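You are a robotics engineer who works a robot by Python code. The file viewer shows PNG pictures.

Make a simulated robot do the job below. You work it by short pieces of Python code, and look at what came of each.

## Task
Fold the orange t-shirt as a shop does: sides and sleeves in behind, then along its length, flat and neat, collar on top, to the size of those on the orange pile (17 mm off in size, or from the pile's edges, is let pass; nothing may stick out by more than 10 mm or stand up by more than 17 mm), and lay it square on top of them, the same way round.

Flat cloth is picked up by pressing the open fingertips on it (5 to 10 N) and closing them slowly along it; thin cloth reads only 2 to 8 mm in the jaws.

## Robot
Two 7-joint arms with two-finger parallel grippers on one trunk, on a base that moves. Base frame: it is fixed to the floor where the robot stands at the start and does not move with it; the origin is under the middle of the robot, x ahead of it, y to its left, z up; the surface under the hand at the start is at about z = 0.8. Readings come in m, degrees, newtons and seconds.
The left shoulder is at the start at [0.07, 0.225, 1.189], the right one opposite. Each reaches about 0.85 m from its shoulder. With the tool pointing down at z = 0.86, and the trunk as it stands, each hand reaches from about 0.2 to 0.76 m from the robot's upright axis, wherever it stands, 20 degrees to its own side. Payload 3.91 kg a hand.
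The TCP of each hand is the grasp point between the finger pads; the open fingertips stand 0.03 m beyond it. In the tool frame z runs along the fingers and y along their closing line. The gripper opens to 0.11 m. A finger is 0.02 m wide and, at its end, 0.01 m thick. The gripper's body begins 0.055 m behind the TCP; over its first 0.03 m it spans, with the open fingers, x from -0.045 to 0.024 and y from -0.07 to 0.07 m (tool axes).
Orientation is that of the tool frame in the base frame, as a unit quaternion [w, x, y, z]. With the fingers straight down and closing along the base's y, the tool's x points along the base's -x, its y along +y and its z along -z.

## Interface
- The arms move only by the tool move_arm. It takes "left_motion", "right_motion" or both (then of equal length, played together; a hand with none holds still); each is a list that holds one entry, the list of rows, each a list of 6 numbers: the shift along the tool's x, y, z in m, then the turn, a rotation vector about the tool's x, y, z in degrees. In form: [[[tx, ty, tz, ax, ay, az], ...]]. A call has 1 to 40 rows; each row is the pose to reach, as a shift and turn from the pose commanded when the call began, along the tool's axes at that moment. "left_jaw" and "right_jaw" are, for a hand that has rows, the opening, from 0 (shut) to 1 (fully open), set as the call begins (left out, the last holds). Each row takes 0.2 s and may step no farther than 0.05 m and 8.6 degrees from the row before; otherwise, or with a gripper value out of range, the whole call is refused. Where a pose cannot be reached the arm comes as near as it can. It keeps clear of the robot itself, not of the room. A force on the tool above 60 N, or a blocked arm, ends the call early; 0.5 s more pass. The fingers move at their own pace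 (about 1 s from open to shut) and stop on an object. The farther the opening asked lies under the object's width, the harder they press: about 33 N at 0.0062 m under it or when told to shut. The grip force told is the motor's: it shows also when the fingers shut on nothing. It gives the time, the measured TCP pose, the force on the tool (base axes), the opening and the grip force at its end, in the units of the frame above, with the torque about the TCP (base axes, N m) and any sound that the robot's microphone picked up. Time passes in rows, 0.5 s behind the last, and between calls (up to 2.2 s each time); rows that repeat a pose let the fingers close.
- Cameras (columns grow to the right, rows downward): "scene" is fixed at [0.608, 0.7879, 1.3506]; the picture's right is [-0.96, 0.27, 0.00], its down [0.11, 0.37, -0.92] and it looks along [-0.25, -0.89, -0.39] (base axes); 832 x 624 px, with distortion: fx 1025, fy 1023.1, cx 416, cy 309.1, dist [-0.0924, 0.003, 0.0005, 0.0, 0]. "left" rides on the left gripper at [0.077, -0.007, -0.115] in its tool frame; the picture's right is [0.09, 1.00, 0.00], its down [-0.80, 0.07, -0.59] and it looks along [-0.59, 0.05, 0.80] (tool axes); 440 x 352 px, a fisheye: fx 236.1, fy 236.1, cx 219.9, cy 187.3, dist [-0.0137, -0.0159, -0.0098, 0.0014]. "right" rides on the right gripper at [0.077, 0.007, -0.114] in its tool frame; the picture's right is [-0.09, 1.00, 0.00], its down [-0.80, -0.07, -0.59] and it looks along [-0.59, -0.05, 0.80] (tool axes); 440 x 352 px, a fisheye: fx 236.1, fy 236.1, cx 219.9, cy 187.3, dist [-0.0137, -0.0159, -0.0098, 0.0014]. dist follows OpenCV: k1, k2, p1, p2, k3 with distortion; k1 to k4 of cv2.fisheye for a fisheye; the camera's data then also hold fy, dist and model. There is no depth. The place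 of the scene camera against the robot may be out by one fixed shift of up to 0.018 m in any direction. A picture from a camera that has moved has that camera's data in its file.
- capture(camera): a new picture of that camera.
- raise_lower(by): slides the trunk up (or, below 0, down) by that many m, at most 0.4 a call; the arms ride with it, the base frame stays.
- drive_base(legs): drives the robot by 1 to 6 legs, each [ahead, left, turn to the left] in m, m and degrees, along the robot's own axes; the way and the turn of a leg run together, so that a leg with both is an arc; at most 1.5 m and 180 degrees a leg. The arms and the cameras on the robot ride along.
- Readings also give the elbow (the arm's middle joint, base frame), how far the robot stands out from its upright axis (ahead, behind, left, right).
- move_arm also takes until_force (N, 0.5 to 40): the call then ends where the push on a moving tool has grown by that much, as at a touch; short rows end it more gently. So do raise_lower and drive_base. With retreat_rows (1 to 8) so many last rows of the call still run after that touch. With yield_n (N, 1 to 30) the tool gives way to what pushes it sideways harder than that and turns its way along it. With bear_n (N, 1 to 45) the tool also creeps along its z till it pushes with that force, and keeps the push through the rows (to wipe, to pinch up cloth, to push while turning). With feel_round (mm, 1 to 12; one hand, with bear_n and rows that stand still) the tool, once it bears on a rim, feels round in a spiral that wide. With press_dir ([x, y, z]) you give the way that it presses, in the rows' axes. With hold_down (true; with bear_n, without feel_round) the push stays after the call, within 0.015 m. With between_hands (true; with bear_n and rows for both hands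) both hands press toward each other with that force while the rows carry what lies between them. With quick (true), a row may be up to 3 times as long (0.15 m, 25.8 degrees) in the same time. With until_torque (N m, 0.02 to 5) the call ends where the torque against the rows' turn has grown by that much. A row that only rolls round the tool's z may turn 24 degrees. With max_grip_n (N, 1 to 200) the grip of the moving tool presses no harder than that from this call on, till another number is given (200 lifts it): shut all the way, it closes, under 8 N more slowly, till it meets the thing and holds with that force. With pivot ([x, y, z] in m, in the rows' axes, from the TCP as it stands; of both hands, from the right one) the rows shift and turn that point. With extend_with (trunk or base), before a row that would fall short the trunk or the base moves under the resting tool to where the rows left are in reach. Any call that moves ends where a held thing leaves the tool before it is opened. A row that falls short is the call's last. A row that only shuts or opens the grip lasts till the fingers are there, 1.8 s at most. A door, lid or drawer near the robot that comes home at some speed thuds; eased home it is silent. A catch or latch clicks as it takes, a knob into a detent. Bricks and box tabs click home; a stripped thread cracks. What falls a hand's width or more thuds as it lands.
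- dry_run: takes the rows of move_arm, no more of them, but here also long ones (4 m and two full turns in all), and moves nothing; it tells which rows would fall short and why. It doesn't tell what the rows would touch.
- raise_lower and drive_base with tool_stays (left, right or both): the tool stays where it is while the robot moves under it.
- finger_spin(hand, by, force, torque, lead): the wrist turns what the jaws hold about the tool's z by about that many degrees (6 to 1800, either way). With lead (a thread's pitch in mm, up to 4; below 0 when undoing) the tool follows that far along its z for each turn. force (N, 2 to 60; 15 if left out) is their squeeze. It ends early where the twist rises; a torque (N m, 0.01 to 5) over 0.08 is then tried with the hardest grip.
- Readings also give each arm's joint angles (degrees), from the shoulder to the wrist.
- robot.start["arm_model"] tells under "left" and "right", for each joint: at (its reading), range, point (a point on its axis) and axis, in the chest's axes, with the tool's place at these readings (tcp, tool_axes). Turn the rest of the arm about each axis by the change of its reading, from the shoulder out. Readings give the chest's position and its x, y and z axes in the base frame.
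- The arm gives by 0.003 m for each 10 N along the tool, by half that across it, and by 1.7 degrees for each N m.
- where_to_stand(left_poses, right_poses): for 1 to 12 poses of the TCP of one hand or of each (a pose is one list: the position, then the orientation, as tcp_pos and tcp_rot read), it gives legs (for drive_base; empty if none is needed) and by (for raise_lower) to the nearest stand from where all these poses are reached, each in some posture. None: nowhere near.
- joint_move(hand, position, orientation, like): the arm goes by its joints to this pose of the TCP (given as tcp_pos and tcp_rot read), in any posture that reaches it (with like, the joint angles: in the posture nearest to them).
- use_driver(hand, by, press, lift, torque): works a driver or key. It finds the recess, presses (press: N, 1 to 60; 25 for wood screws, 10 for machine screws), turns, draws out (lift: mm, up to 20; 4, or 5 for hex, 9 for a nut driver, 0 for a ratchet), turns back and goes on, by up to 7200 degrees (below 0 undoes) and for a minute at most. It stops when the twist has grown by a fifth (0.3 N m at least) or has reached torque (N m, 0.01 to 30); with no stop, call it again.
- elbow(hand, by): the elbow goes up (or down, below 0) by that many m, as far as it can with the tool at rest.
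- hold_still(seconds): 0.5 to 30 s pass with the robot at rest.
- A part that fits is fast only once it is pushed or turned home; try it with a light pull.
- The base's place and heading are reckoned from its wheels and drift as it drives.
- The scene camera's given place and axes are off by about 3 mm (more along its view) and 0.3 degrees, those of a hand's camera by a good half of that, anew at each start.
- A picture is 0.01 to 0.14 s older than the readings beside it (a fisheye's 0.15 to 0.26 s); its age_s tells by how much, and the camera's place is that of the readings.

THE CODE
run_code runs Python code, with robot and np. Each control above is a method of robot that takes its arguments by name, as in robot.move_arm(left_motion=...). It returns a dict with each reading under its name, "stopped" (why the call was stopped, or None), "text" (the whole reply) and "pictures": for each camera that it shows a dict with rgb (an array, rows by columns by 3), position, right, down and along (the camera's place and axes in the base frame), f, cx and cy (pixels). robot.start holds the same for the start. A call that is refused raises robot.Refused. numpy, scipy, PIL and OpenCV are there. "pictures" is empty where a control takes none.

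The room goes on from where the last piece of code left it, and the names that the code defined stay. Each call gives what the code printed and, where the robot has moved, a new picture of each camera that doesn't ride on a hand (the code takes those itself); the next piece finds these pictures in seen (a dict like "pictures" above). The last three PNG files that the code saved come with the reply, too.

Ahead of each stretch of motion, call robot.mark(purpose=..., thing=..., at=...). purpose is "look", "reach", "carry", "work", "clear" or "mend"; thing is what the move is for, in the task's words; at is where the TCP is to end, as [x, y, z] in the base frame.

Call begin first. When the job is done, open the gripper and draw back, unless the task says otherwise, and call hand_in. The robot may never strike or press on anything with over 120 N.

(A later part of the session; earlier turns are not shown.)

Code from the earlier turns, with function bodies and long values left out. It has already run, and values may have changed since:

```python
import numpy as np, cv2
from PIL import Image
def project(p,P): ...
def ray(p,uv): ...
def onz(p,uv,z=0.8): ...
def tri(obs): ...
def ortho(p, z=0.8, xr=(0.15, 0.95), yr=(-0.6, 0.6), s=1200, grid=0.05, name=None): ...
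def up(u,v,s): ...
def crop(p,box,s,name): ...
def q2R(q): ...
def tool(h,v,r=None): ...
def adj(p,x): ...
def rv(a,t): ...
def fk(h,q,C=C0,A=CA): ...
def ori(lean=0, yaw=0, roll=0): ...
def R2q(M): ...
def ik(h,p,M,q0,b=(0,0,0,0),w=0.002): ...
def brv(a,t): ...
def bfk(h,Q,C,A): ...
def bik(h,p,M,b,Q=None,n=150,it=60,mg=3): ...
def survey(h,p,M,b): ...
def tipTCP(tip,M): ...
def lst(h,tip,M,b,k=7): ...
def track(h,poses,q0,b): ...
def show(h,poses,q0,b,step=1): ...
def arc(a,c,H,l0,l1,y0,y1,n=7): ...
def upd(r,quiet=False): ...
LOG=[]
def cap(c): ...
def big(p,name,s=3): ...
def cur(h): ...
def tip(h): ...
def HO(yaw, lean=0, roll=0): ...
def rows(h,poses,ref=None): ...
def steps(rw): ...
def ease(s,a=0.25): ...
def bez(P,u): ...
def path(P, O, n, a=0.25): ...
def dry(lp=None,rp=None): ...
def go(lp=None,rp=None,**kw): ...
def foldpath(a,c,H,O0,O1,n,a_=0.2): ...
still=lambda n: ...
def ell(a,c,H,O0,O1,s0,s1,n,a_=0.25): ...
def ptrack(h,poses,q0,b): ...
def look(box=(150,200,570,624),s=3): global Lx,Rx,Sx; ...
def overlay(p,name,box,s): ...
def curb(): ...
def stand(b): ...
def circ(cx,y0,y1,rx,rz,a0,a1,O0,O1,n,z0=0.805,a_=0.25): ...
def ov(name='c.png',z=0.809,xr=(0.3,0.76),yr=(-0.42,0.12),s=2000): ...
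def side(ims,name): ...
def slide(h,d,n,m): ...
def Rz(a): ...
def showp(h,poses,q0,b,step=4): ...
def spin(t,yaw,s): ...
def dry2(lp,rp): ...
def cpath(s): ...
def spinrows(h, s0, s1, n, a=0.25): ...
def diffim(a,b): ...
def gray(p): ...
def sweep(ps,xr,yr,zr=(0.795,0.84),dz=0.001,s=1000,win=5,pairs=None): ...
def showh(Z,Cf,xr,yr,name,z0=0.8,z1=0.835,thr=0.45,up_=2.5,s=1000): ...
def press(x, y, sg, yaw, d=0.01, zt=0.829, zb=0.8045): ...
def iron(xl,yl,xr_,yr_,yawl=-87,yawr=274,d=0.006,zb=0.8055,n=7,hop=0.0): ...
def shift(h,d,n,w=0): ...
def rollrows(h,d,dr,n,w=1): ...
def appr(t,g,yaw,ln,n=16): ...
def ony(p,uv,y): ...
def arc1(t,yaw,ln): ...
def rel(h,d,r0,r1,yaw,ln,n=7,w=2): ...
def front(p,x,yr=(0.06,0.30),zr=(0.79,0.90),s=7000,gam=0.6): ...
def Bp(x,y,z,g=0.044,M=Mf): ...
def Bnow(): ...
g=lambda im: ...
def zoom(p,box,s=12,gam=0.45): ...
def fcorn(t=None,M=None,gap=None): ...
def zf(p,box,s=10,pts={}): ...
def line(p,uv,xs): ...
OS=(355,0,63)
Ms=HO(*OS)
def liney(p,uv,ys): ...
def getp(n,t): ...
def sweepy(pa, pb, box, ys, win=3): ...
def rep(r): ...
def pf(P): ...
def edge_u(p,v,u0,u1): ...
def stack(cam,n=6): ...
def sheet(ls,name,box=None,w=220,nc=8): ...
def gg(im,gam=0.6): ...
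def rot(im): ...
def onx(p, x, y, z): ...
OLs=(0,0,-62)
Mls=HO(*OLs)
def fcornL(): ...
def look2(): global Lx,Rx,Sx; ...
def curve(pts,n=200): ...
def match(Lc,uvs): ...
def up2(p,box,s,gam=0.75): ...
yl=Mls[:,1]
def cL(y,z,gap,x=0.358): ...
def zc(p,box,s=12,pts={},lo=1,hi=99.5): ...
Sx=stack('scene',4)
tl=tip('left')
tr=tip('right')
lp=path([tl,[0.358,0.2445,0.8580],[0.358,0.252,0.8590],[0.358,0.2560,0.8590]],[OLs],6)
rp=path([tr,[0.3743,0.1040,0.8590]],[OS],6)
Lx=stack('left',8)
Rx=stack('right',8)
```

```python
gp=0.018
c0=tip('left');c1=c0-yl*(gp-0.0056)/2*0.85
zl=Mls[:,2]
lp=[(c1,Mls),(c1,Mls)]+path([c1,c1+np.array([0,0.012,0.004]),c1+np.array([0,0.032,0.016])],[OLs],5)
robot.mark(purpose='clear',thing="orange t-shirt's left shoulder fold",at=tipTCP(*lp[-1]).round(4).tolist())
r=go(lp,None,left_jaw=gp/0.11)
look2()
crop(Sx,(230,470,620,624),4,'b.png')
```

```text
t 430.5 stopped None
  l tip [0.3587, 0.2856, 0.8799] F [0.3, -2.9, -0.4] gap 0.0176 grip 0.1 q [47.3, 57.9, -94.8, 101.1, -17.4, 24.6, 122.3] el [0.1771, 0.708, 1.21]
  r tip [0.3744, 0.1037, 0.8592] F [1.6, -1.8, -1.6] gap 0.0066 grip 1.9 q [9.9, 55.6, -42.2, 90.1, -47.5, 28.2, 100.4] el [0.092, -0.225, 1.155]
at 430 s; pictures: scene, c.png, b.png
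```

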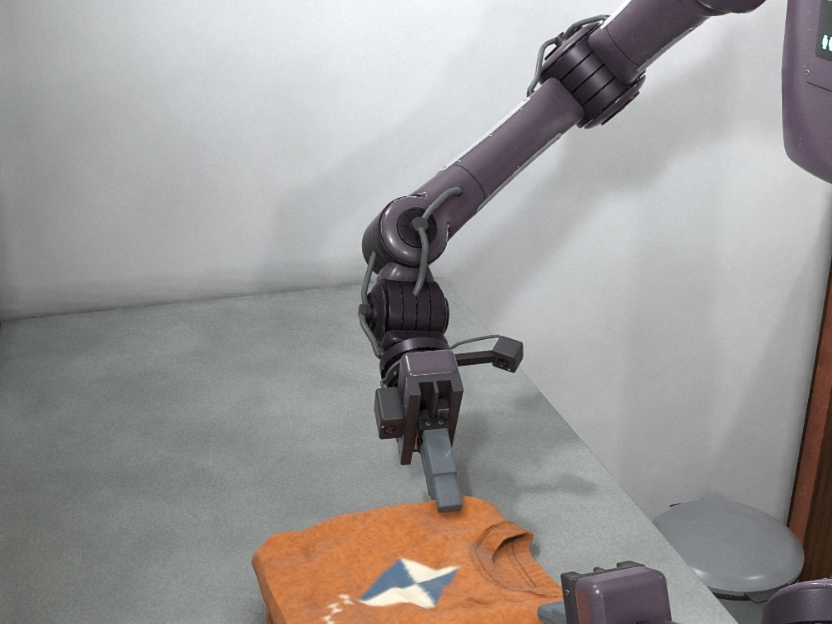

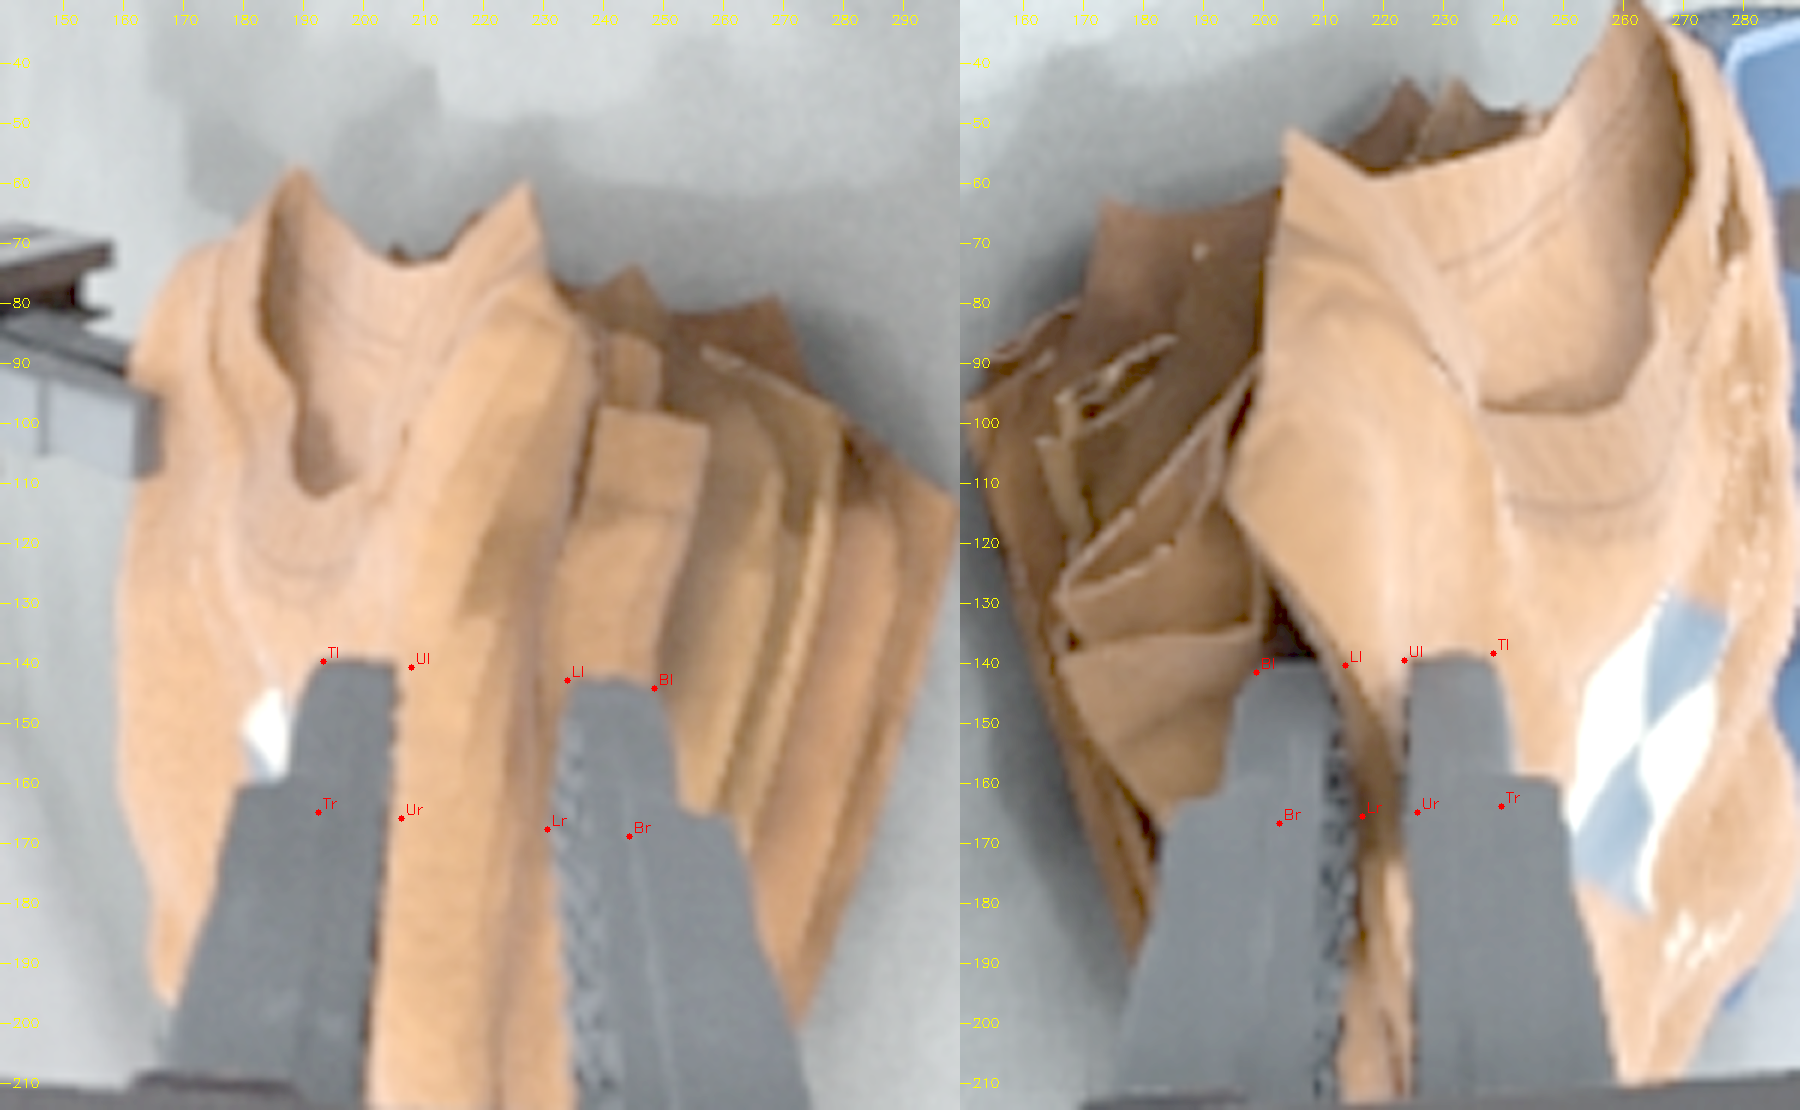

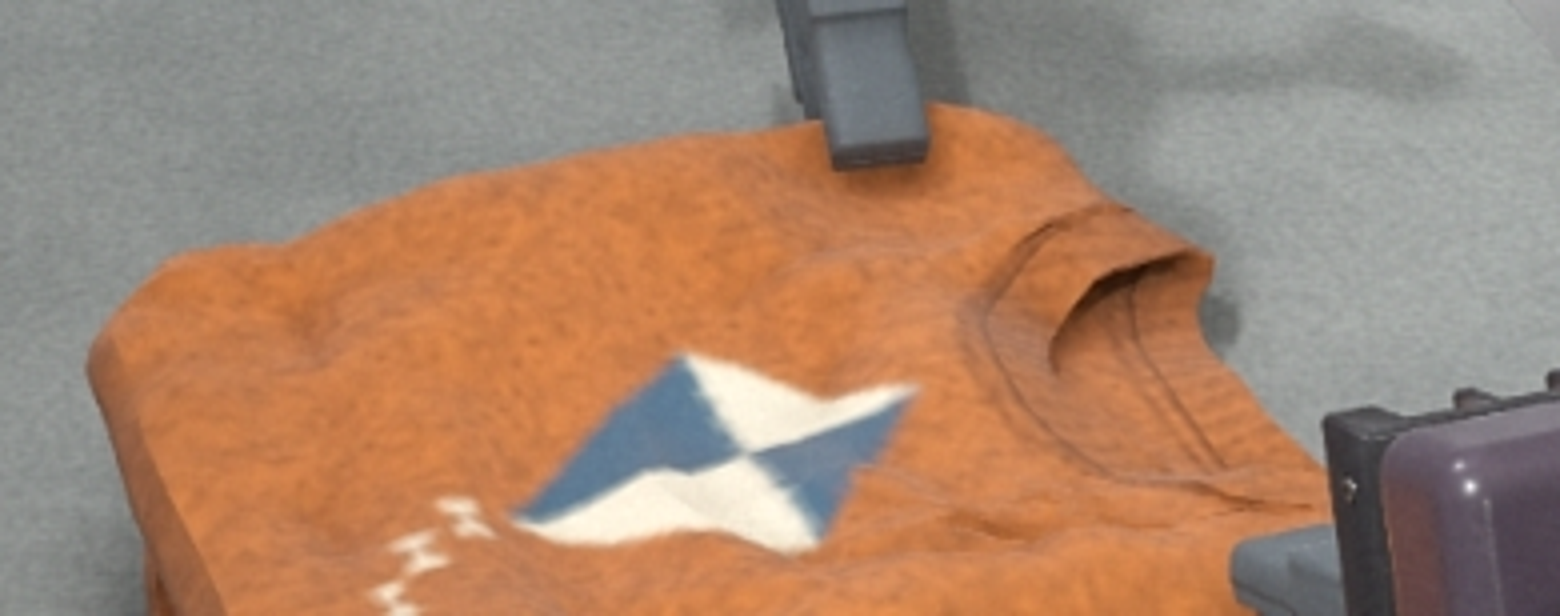

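```python
Lx=stack('left',8);Rx=stack('right',8)
Image.fromarray(np.hstack([zf(Lx,(195,50,295,215),7,fcornL()),zc(Lx,(195,50,295,215),7)])).save('a.png')
print('collar L',tri([(Lx,(227,60)),(Rx,(262.5,28.5))]))
print('collar R',tri([(Lx,(189,57)),(Rx,(204.5,50.5))]))
print('Lcorner',line(Lx,(238.3,93),[0.318,0.32,0.322,0.324,0.326]))
print('Lhem',line(Lx,(257.3,101),[0.32,0.322,0.325,0.33]))
Image.fromarray(np.hstack([cv2.resize(p['rgb'],None,fx=2,fy=2,interpolation=cv2.INTER_CUBIC) for p in(Lx,Rx)])).save('b.png')
```

```text
collar L (array([0.2992202 , 0.23663927, 0.85342695]), [0.0004, 0.0004])
collar R (array([0.30734447, 0.12859541, 0.84476538]), [0.0, 0.0])
Lcorner [[0.318, 0.2742, 0.8635], [0.32, 0.2671, 0.8587], [0.322, 0.2599, 0.854], [0.324, 0.2528, 0.8492], [0.326, 0.2456, 0.8445]]
Lhem [[0.32, 0.2878, 0.8566], [0.322, 0.2817, 0.8517], [0.325, 0.2725, 0.8444], [0.33, 0.2572, 0.8323]]
at 430 s; pictures: a.png, b.png
```

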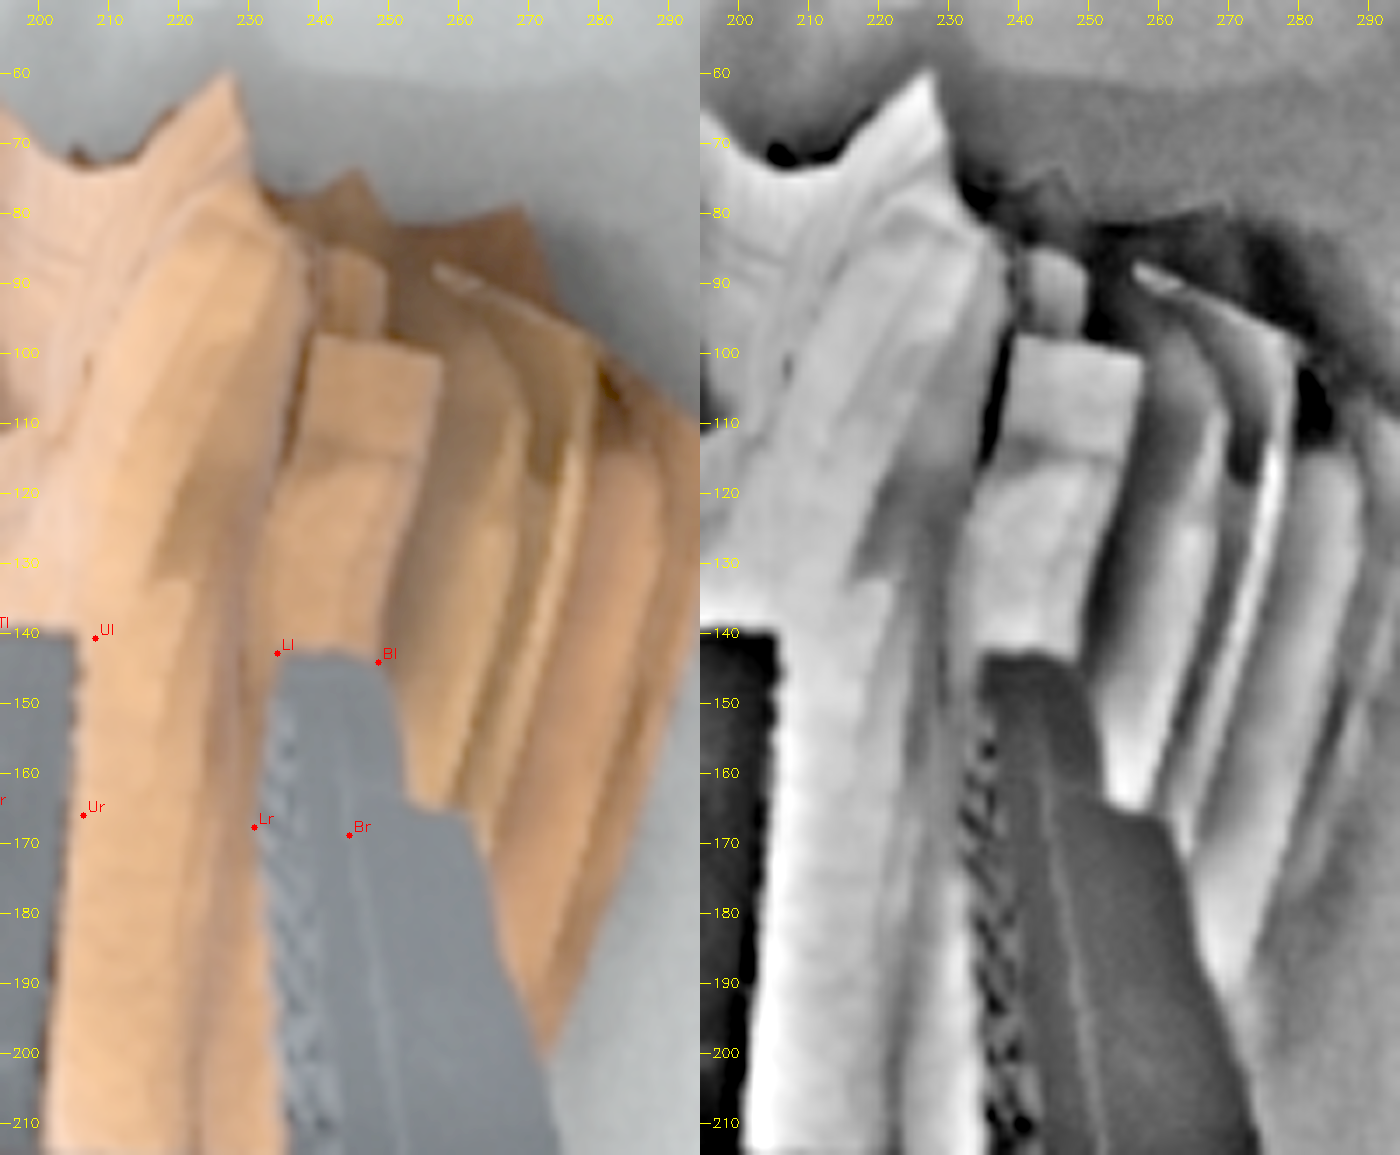

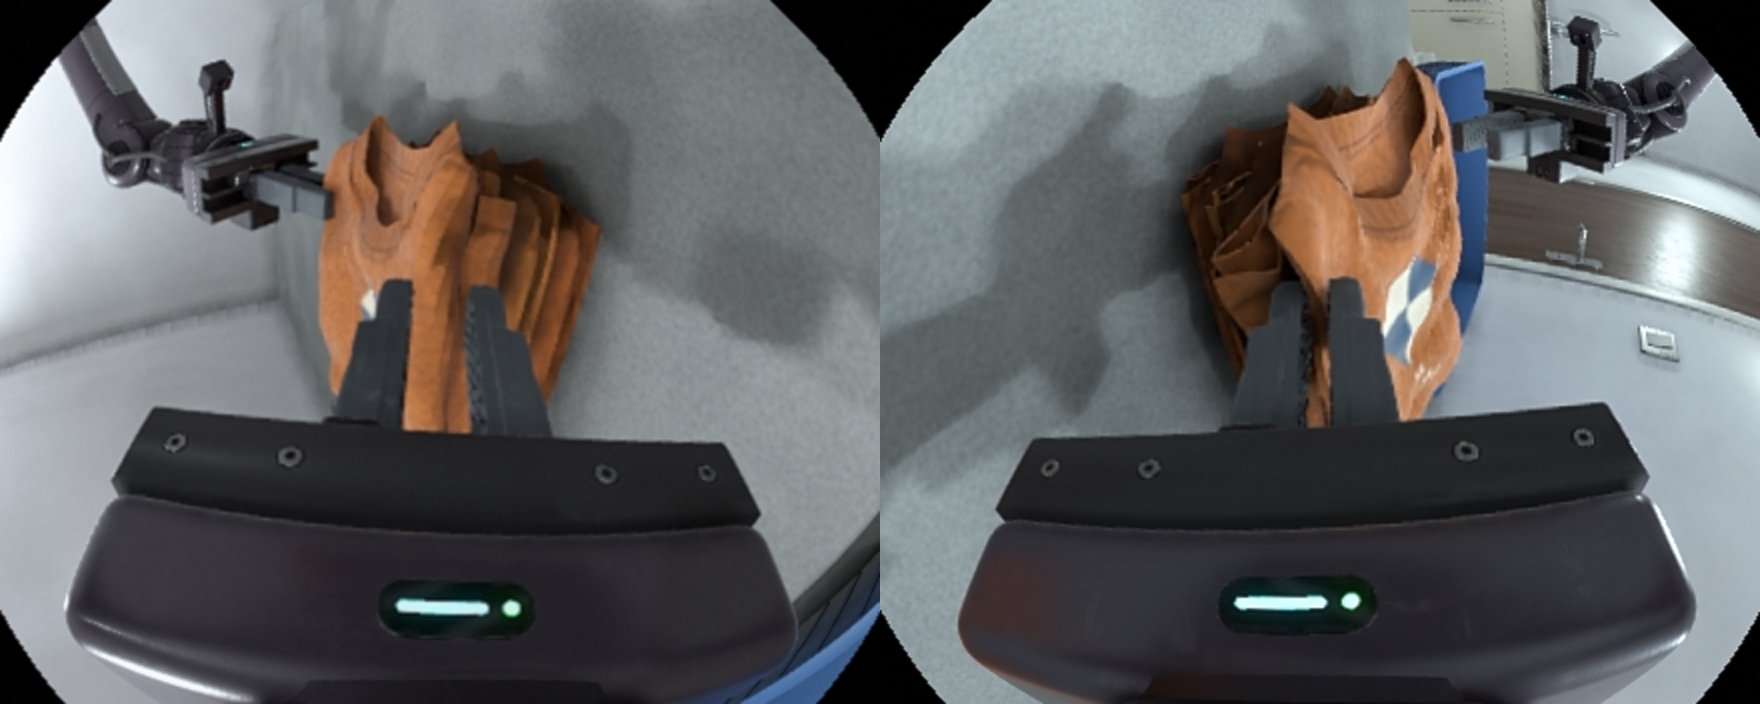

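```python
gp=0.018
yr_=Ms[:,1]
c0=tip('right');c1=c0+yr_*((gp-0.0066)/2+0.001)
rp=[(c1,Ms),(c1+np.array([0,0,0.001]),Ms)]+path([c1+np.array([0,0,0.001]),c1+np.array([-0.001,-0.012,0.006]),c1+np.array([-0.003,-0.040,0.020])],[OS],6)
print(robot.dry_run(right_motion=rows('right',rp))['text'])
robot.mark(purpose='clear',thing="orange t-shirt's right shoulder fold",at=tipTCP(*rp[-1]).round(4).tolist())
r=go(None,rp,right_jaw=gp/0.11)
look2()
crop(Sx,(230,470,620,624),4,'b.png')
```

```text
every row is in reach
t 432.3 stopped None
  l tip [0.3586, 0.2852, 0.8798] F [0.3, -2.8, -0.4] gap 0.0176 grip 0.0 q [47.3, 57.9, -94.8, 101.1, -17.4, 24.6, 122.3] el [0.177, 0.708, 1.209]
  r tip [0.3719, 0.0666, 0.8853] F [0.1, -1.1, -0.9] gap 0.0176 grip 0.1 q [7.3, 62.1, -38.3, 93.2, -48.1, 32.7, 101.8] el [0.081, -0.244, 1.182]
at 432 s; pictures: scene, c.png, b.png
```

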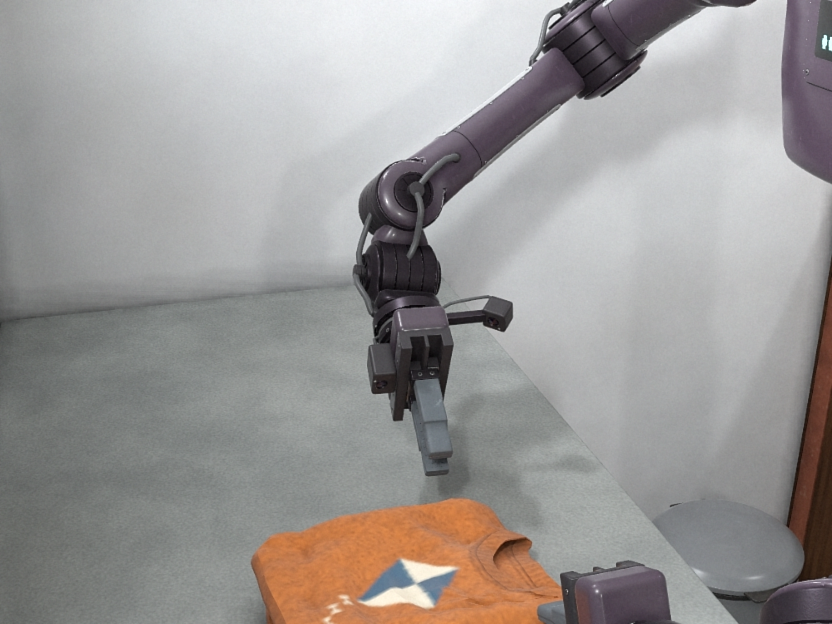

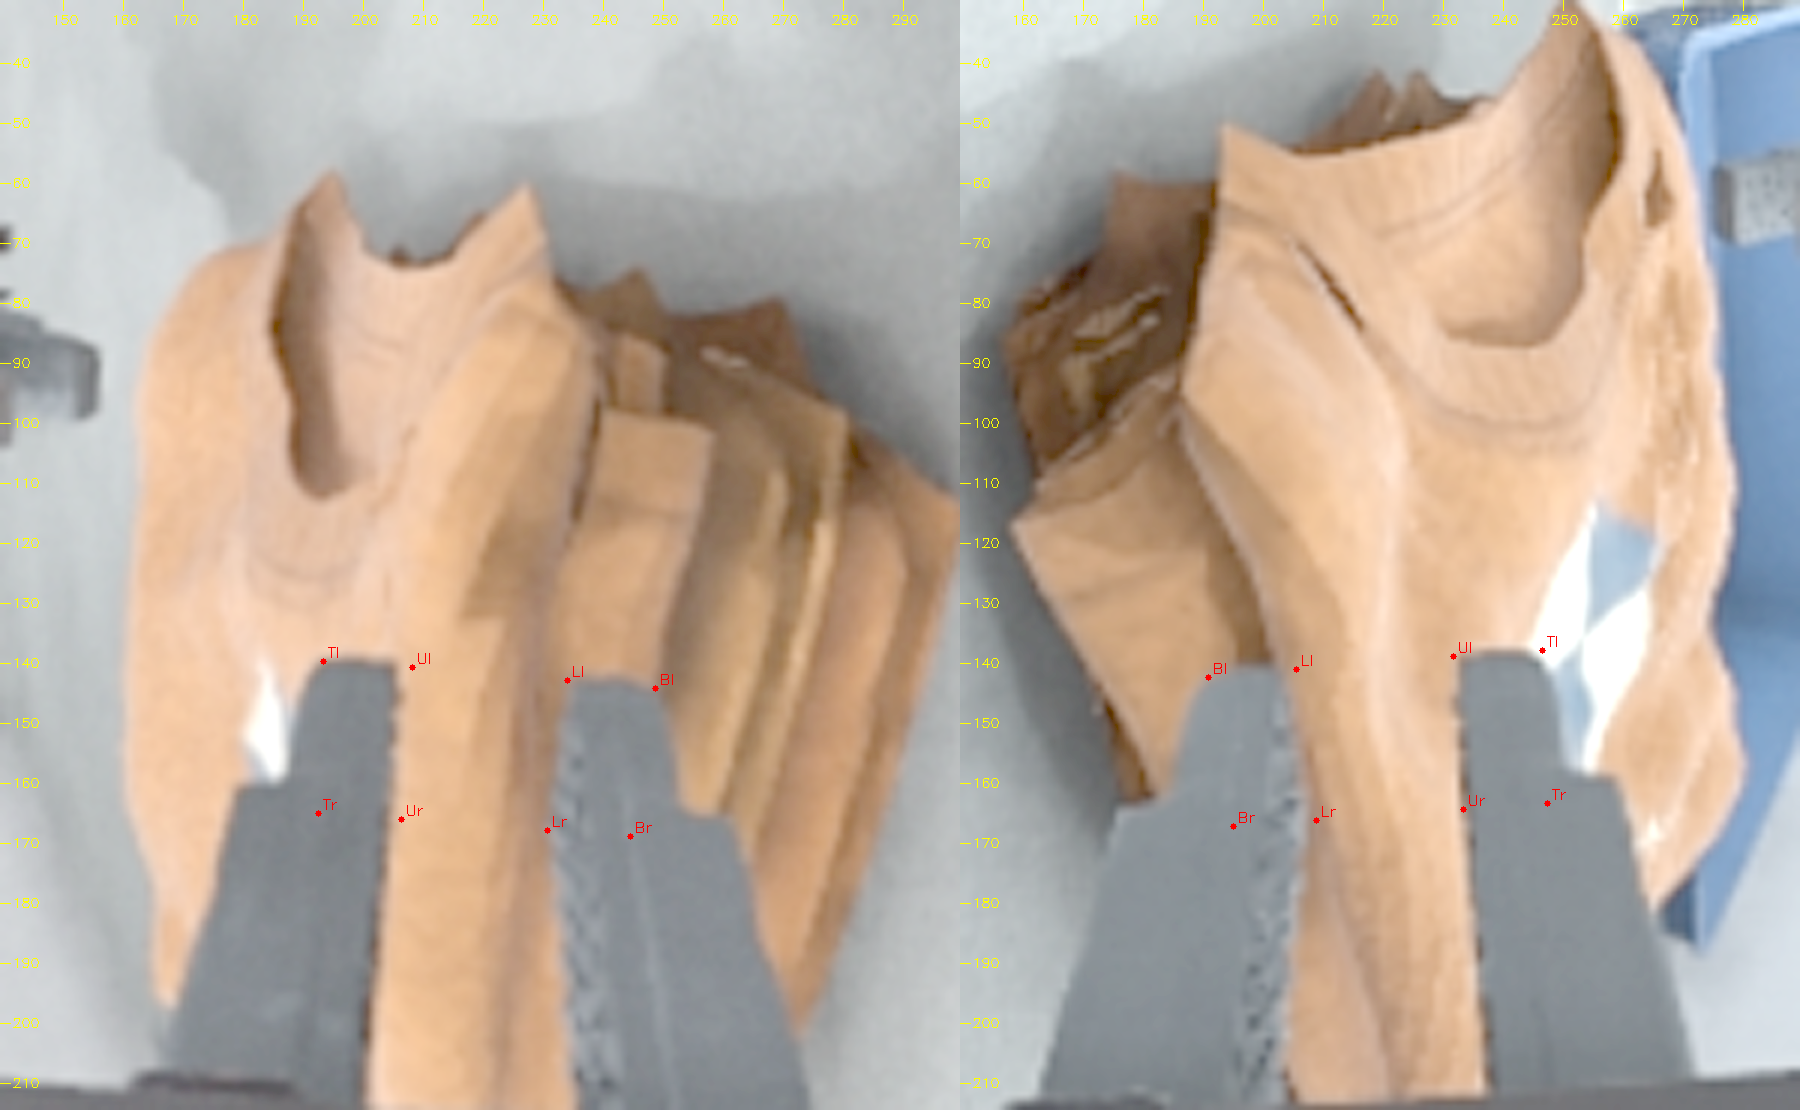

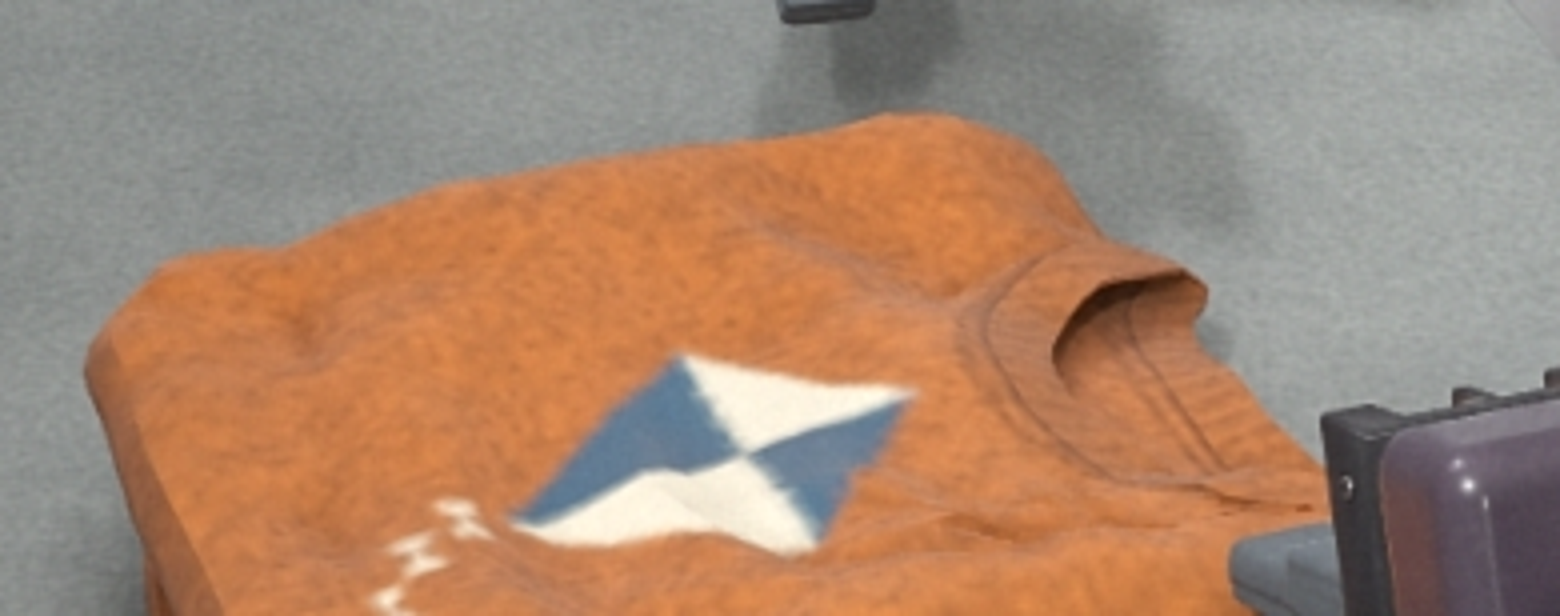

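```python
LA=stack('left',8);RA=stack('right',8);SA=stack('scene',4)
print('collar L',tri([(LA,(227,60)),(RA,(252,28))]))
print('collar R',tri([(LA,(194.5,57.5)),(RA,(193.5,50))]))
print(LA['position'],RA['position'])
# candidate clear poses: where would the cameras be, what would they see
for nm,h,t,O in [('R','right',[0.385,0.05,0.945],(355,0,35)),('L','left',[0.375,0.305,0.945],(0,0,-35))]:
    M=HO(*O);p=tipTCP(np.array(t),M);cam=p+M@np.array([0.077,0.007 if h=='right' else -0.007,-0.115]);print(nm,cam.round(3))
lp=path([tip('left'),[0.362,0.298,0.905],[0.385,0.300,0.950]],[OLs,(0,0,-28)],9)
rp=path([tip('right'),[0.374,0.055,0.905],[0.395,0.060,0.950]],[OS,(355,0,28)],9)
print(steps(rows('left',lp)),steps(rows('right',rp)))
print(robot.dry_run(left_motion=rows('left',lp),right_motion=rows('right',rp))['text'])
```

```text
collar L (array([0.29854114, 0.23805908, 0.85435046]), [0.0001, 0.0001])
collar R (array([0.30839693, 0.1283996 , 0.83752094]), [0.0005, 0.0005])
[0.2799 0.4095 0.9535] [ 0.2839 -0.0515  0.9565]
R [ 0.302 -0.02   1.068]
L [0.298 0.382 1.068]
(np.float64(0.015), np.float64(5.0)) (np.float64(0.014), np.float64(5.2))
every row is in reach
at 432 s; pictures: scene
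```

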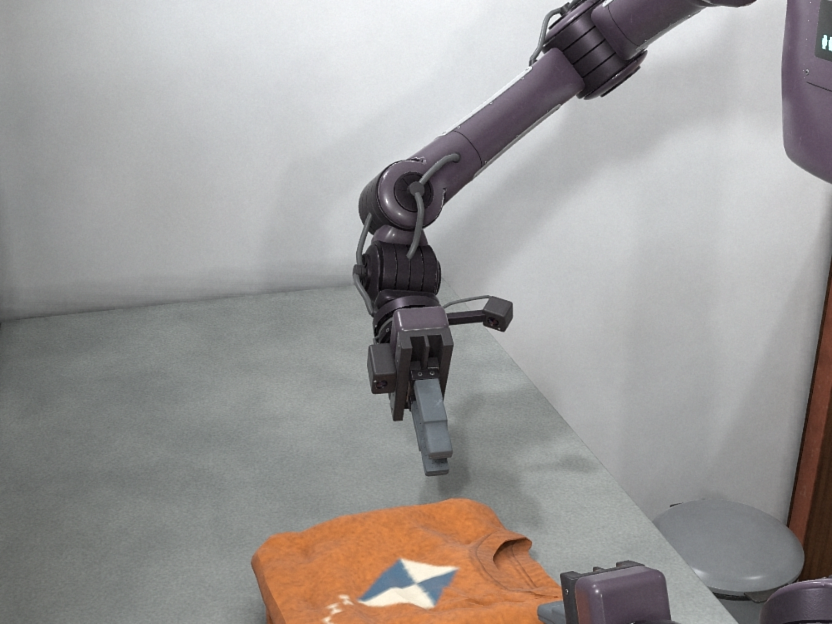

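```python
lp=path([tip('left'),[0.365,0.300,0.925],[0.43,0.29,0.952],[0.485,0.278,0.955]],[OLs,(0,0,-8)],12)
rp=path([tip('right'),[0.378,0.052,0.925],[0.43,0.06,0.952],[0.485,0.075,0.955]],[OS,(358,0,8)],12)
print(steps(rows('left',lp)),steps(rows('right',rp)))
d=robot.dry_run(left_motion=rows('left',lp),right_motion=rows('right',rp))['text'];print(d)
if d.startswith('every'):
    robot.mark(purpose='clear',thing="orange t-shirt",at=tipTCP(*rp[-1]).round(4).tolist())
    r=go(lp,rp,left_jaw=1,right_jaw=1)
    LB=stack('left',8);RB=stack('right',8);SB=stack('scene',4)
    print(LB['position'],RB['position'])
    Image.fromarray(np.hstack([cv2.resize(p['rgb'],None,fx=2,fy=2,interpolation=cv2.INTER_CUBIC) for p in(LB,RB)])).save('a.png')
    Image.fromarray(np.hstack([ortho(p,0.85,(0.27,0.57),(0.05,0.31),3300,0.02) for p in(LB,RB)])).save('b.png')
```

```text
(np.float64(0.02), np.float64(6.0)) (np.float64(0.019), np.float64(6.1))
every row is in reach
t 435.2 stopped None
  l tip [0.4852, 0.2774, 0.9545] F [-1.0, -1.6, 1.0] gap 0.1099 grip 0.0 q [84.4, 23.7, -96.6, 88.0, -73.6, -1.9, 153.5] el [0.329, 0.567, 1.3]
  r tip [0.4843, 0.0744, 0.9557] F [1.3, -0.2, -0.7] gap 0.1099 grip 0.1 q [69.9, 43.1, -76.2, 94.0, -83.8, -10.5, 139.6] el [0.266, -0.176, 1.255]
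[0.408  0.2912 1.0993] [0.4067 0.0644 1.0996]
at 435 s; pictures: scene, a.png, b.png
```

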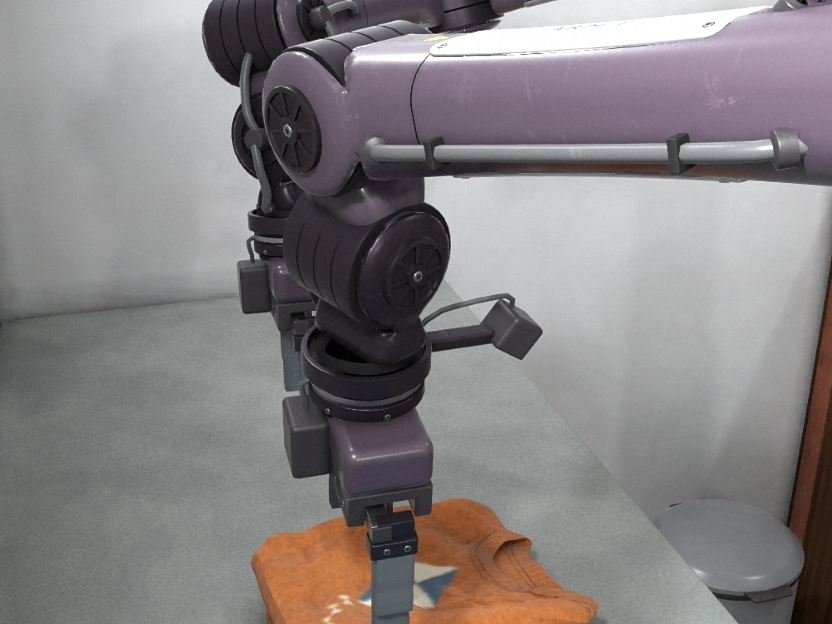

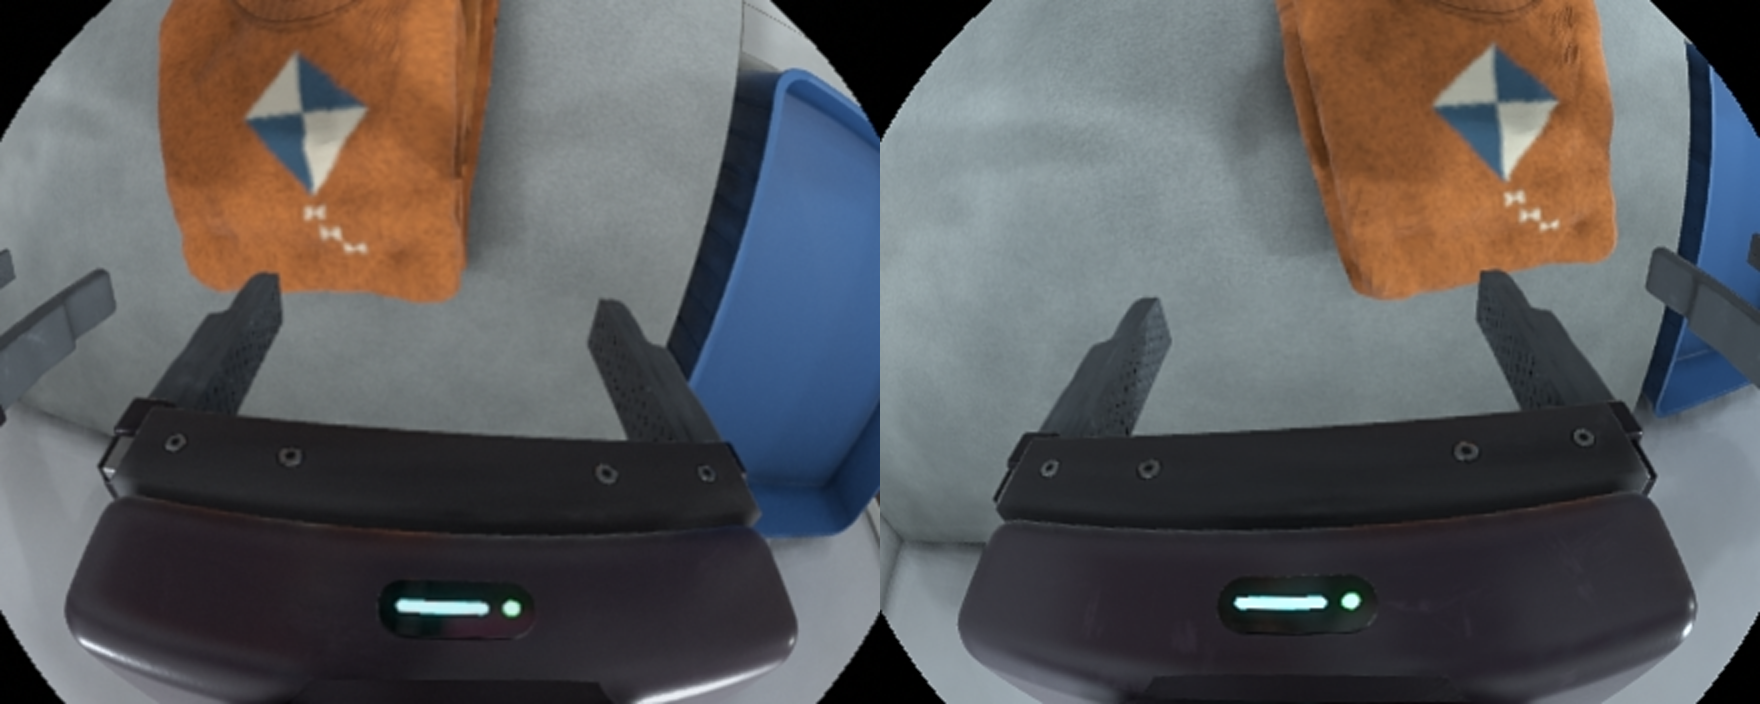

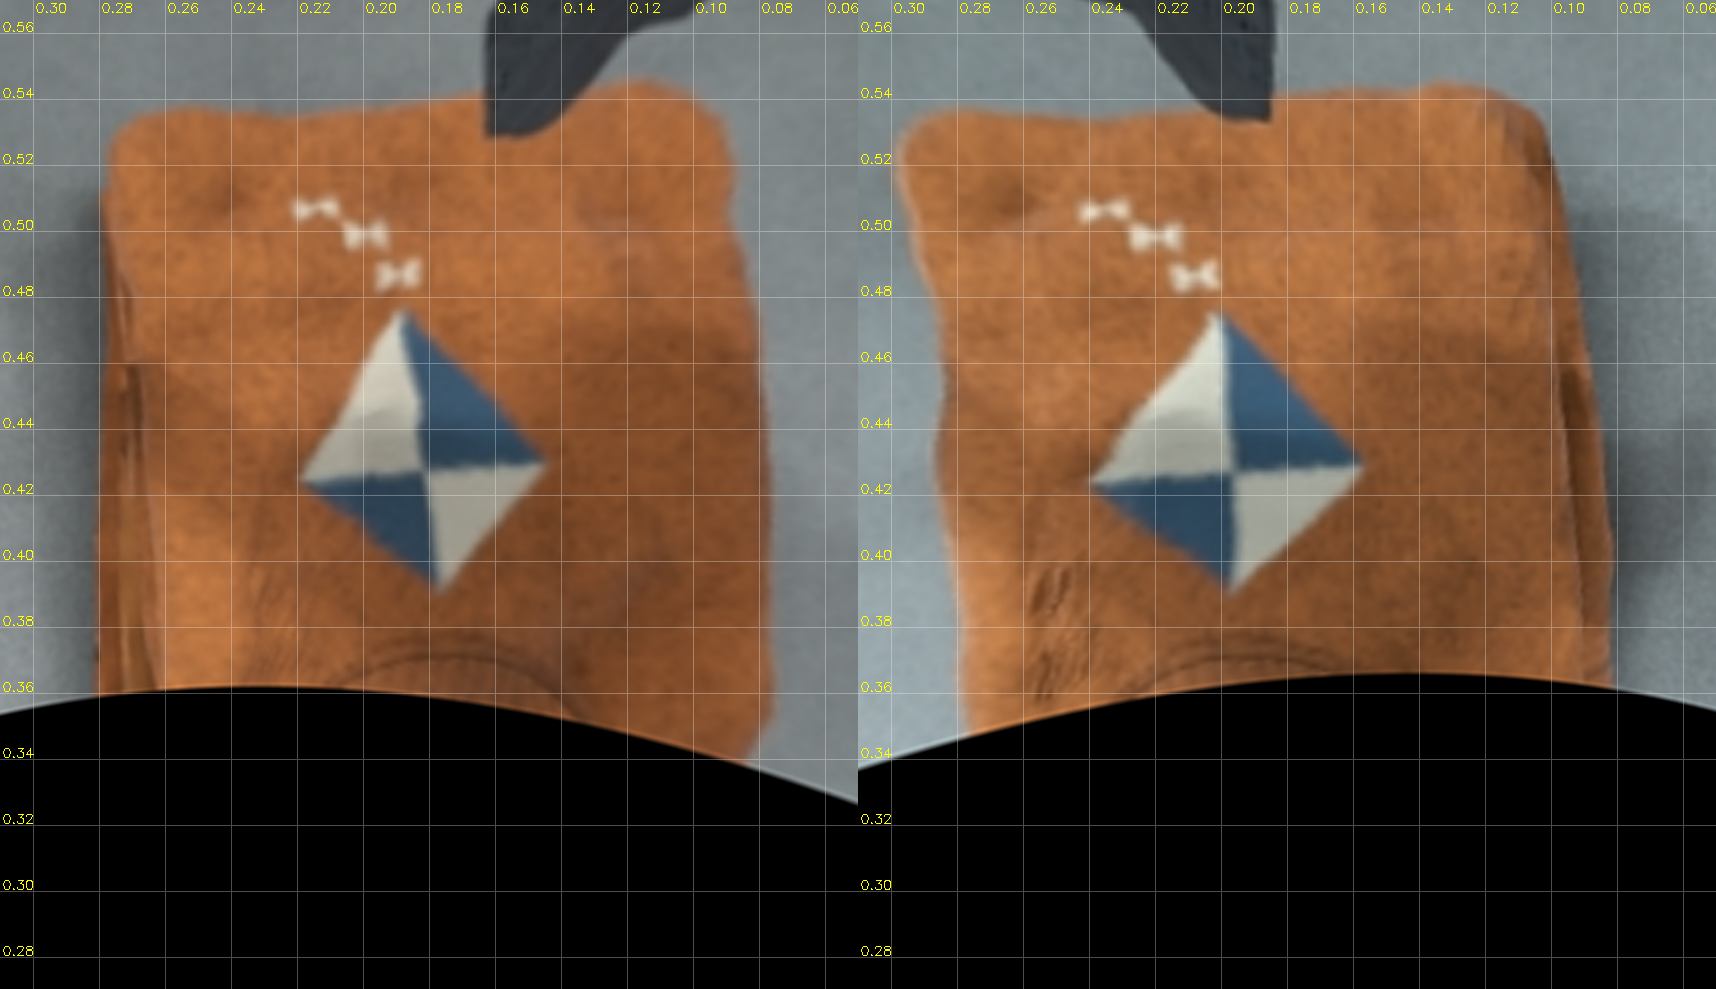

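```python
def gm(im,g_=0.5): return np.clip((im/255.)**g_*290,0,255).astype(np.uint8)
RB=stack('right',16);LB=stack('left',16)
a=gm(ortho(LB,0.85,(0.35,0.55),(0.235,0.30),5000,0.01));b=gm(ortho(RB,0.85,(0.35,0.55),(0.065,0.13),5000,0.01))
Image.fromarray(np.hstack([a,b])).save('a.png')
xr=(0.35,0.555);yr=(0.07,0.295)
Z,Cf,X,Y=sweep([LB,RB,SB],xr,yr,(0.845,0.89),pairs=[(0,1)])
showh(Z,Cf,xr,yr,'b.png',0.85,0.885,0.4,4)
ok=Cf>0.5;print(np.percentile(Z[ok],[5,25,50,75,95,99]))
```

```text
[0.862 0.867 0.87  0.873 0.877 0.879]
at 435 s; pictures: a.png, b.png
```

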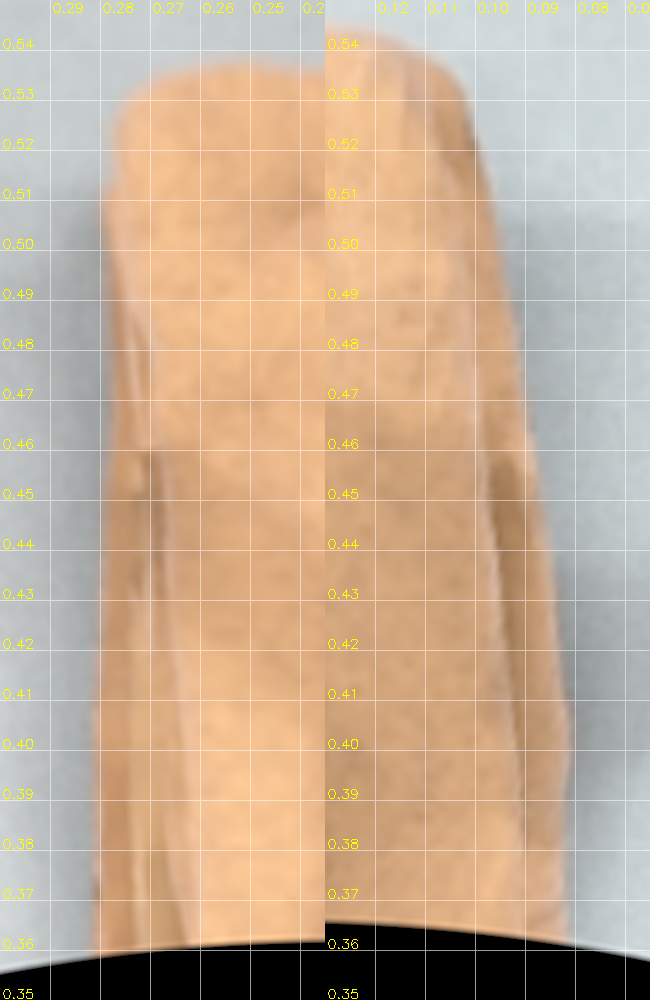

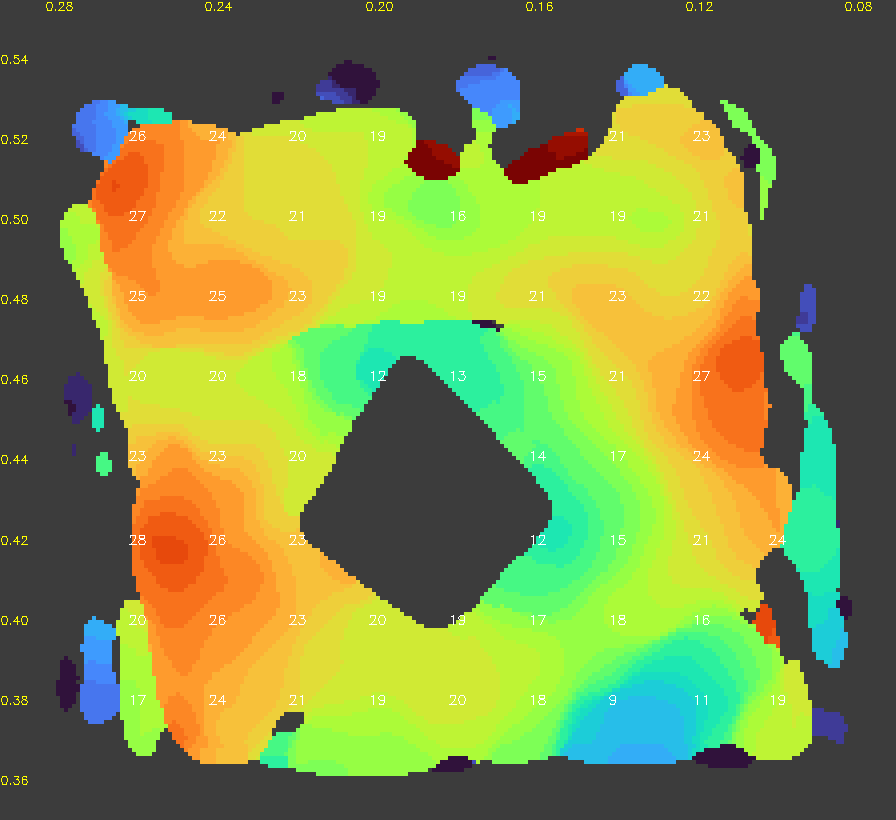

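```python
SB=stack('scene',16)
im=zoom(SB,(235,520,315,624),10,0.6)
S0=robot.start['pictures']['scene']
im0=zoom(S0,(235,520,315,624),10,0.6)
Image.fromarray(np.hstack([im,im0])).save('a.png')
Image.fromarray(np.hstack([zoom(LA,(180,45,305,130),7),zoom(RA,(150,20,275,105),7)])).save('b.png')
print([(l[0],round(l[1],1),np.round(l[2]['position'],2).tolist()) for l in LOG if l[0]!='scene'][::12])
```

```text
[('left', 8.2, [0.43, 0.12, 1.26]), ('left', 30.4, [0.57, -0.04, 0.98]), ('left', 53.8, [0.5, -0.02, 0.98]), ('right', 78.9, [0.28, -0.01, 0.92]), ('right', 107.7, [0.55, -0.27, 0.99]), ('right', 128.1, [0.44, -0.2, 0.95]), ('right', 146.2, [0.5, -0.13, 0.99]), ('right', 171.9, [0.22, -0.13, 0.95]), ('right', 190.6, [0.59, -0.1, 1.05]), ('right', 209.1, [0.36, -0.11, 1.2]), ('right', 236.4, [0.56, 0.2, 1.0]), ('right', 253.9, [0.15, 0.22, 0.94]), ('right', 263.4, [0.23, 0.22, 0.94]), ('right', 282.3, [0.23, 0.2, 0.94]), ('left', 299.4, [0.37, 0.43, 1.07]), ('right', 314.4, [0.2, 0.17, 0.92]), ('right', 330.8, [0.18, 0.15, 0.94]), ('left', 345.2, [0.34, 0.3, 0.99]), ('left', 354.8, [0.34, 0.3, 1.0]), ('left', 362.1, [0.36, 0.29, 1.06]), ('left', 364.0, [0.39, 0.23, 1.1]), ('left', 369.0, [0.28, 0.42, 0.94]), ('left', 371.0, [0.27, 0.38, 0.93]), ('left', 374.3, [0.28, 0.36, 0.93]), ('left', 378.9, [0.27, 0.38, 0.95]), ('left', 381.3, [0.27, 0.38, 0.95]), ('left', 384.0, [0.27, 0.38, 0.95]), ('left', 390.7, [0.28, 0.37, 0.94]), ('left', 395.2, [0.28, 0.37, 0.94]), ('left', 397.9, [0.28, 0.42, 0.96]), ('right', 401.0, [0.14, 0.06, 0.96]), ('left', 405.4, [0.28, 0.42, 0.96]), ('left', 410.4, [0.28, 0.42, 0.96]), ('left', 414.1, [0.28, 0.37, 0.94]), ('left', 421.3, [0.28, 0.38, 0.94]), ('left', 423.8, [0.28, 0.38, 0.94]), ('left', 423.8, [0.28, 0.38, 0.94]), ('left', 425.8,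 [0.28, 0.36, 0.94]), ('left', 426.7, [0.28, 0.37, 0.93]), ('left', 426.7, [0.28, 0.37, 0.93]), ('left', 428.6, [0.28, 0.38, 0.93]), ('right', 428.6, [0.29, -0.01, 0.93]), ('right', 430.5, [0.29, -0.01, 0.93]), ('right', 430.5, [0.29, -0.01, 0.93]), ('left', 432.3, [0.28, 0.41, 0.95]), ('right', 432.3, [0.28, -0.05, 0.96]), ('right', 435.2, [0.41, 0.06, 1.1]), ('right', 435.2, [0.41, 0.06, 1.1]), ('left', 435.2, [0.41, 0.29, 1.1]), ('left', 435.2, [0.41, 0.29, 1.1])]
at 435 s; pictures: a.png, b.png
```

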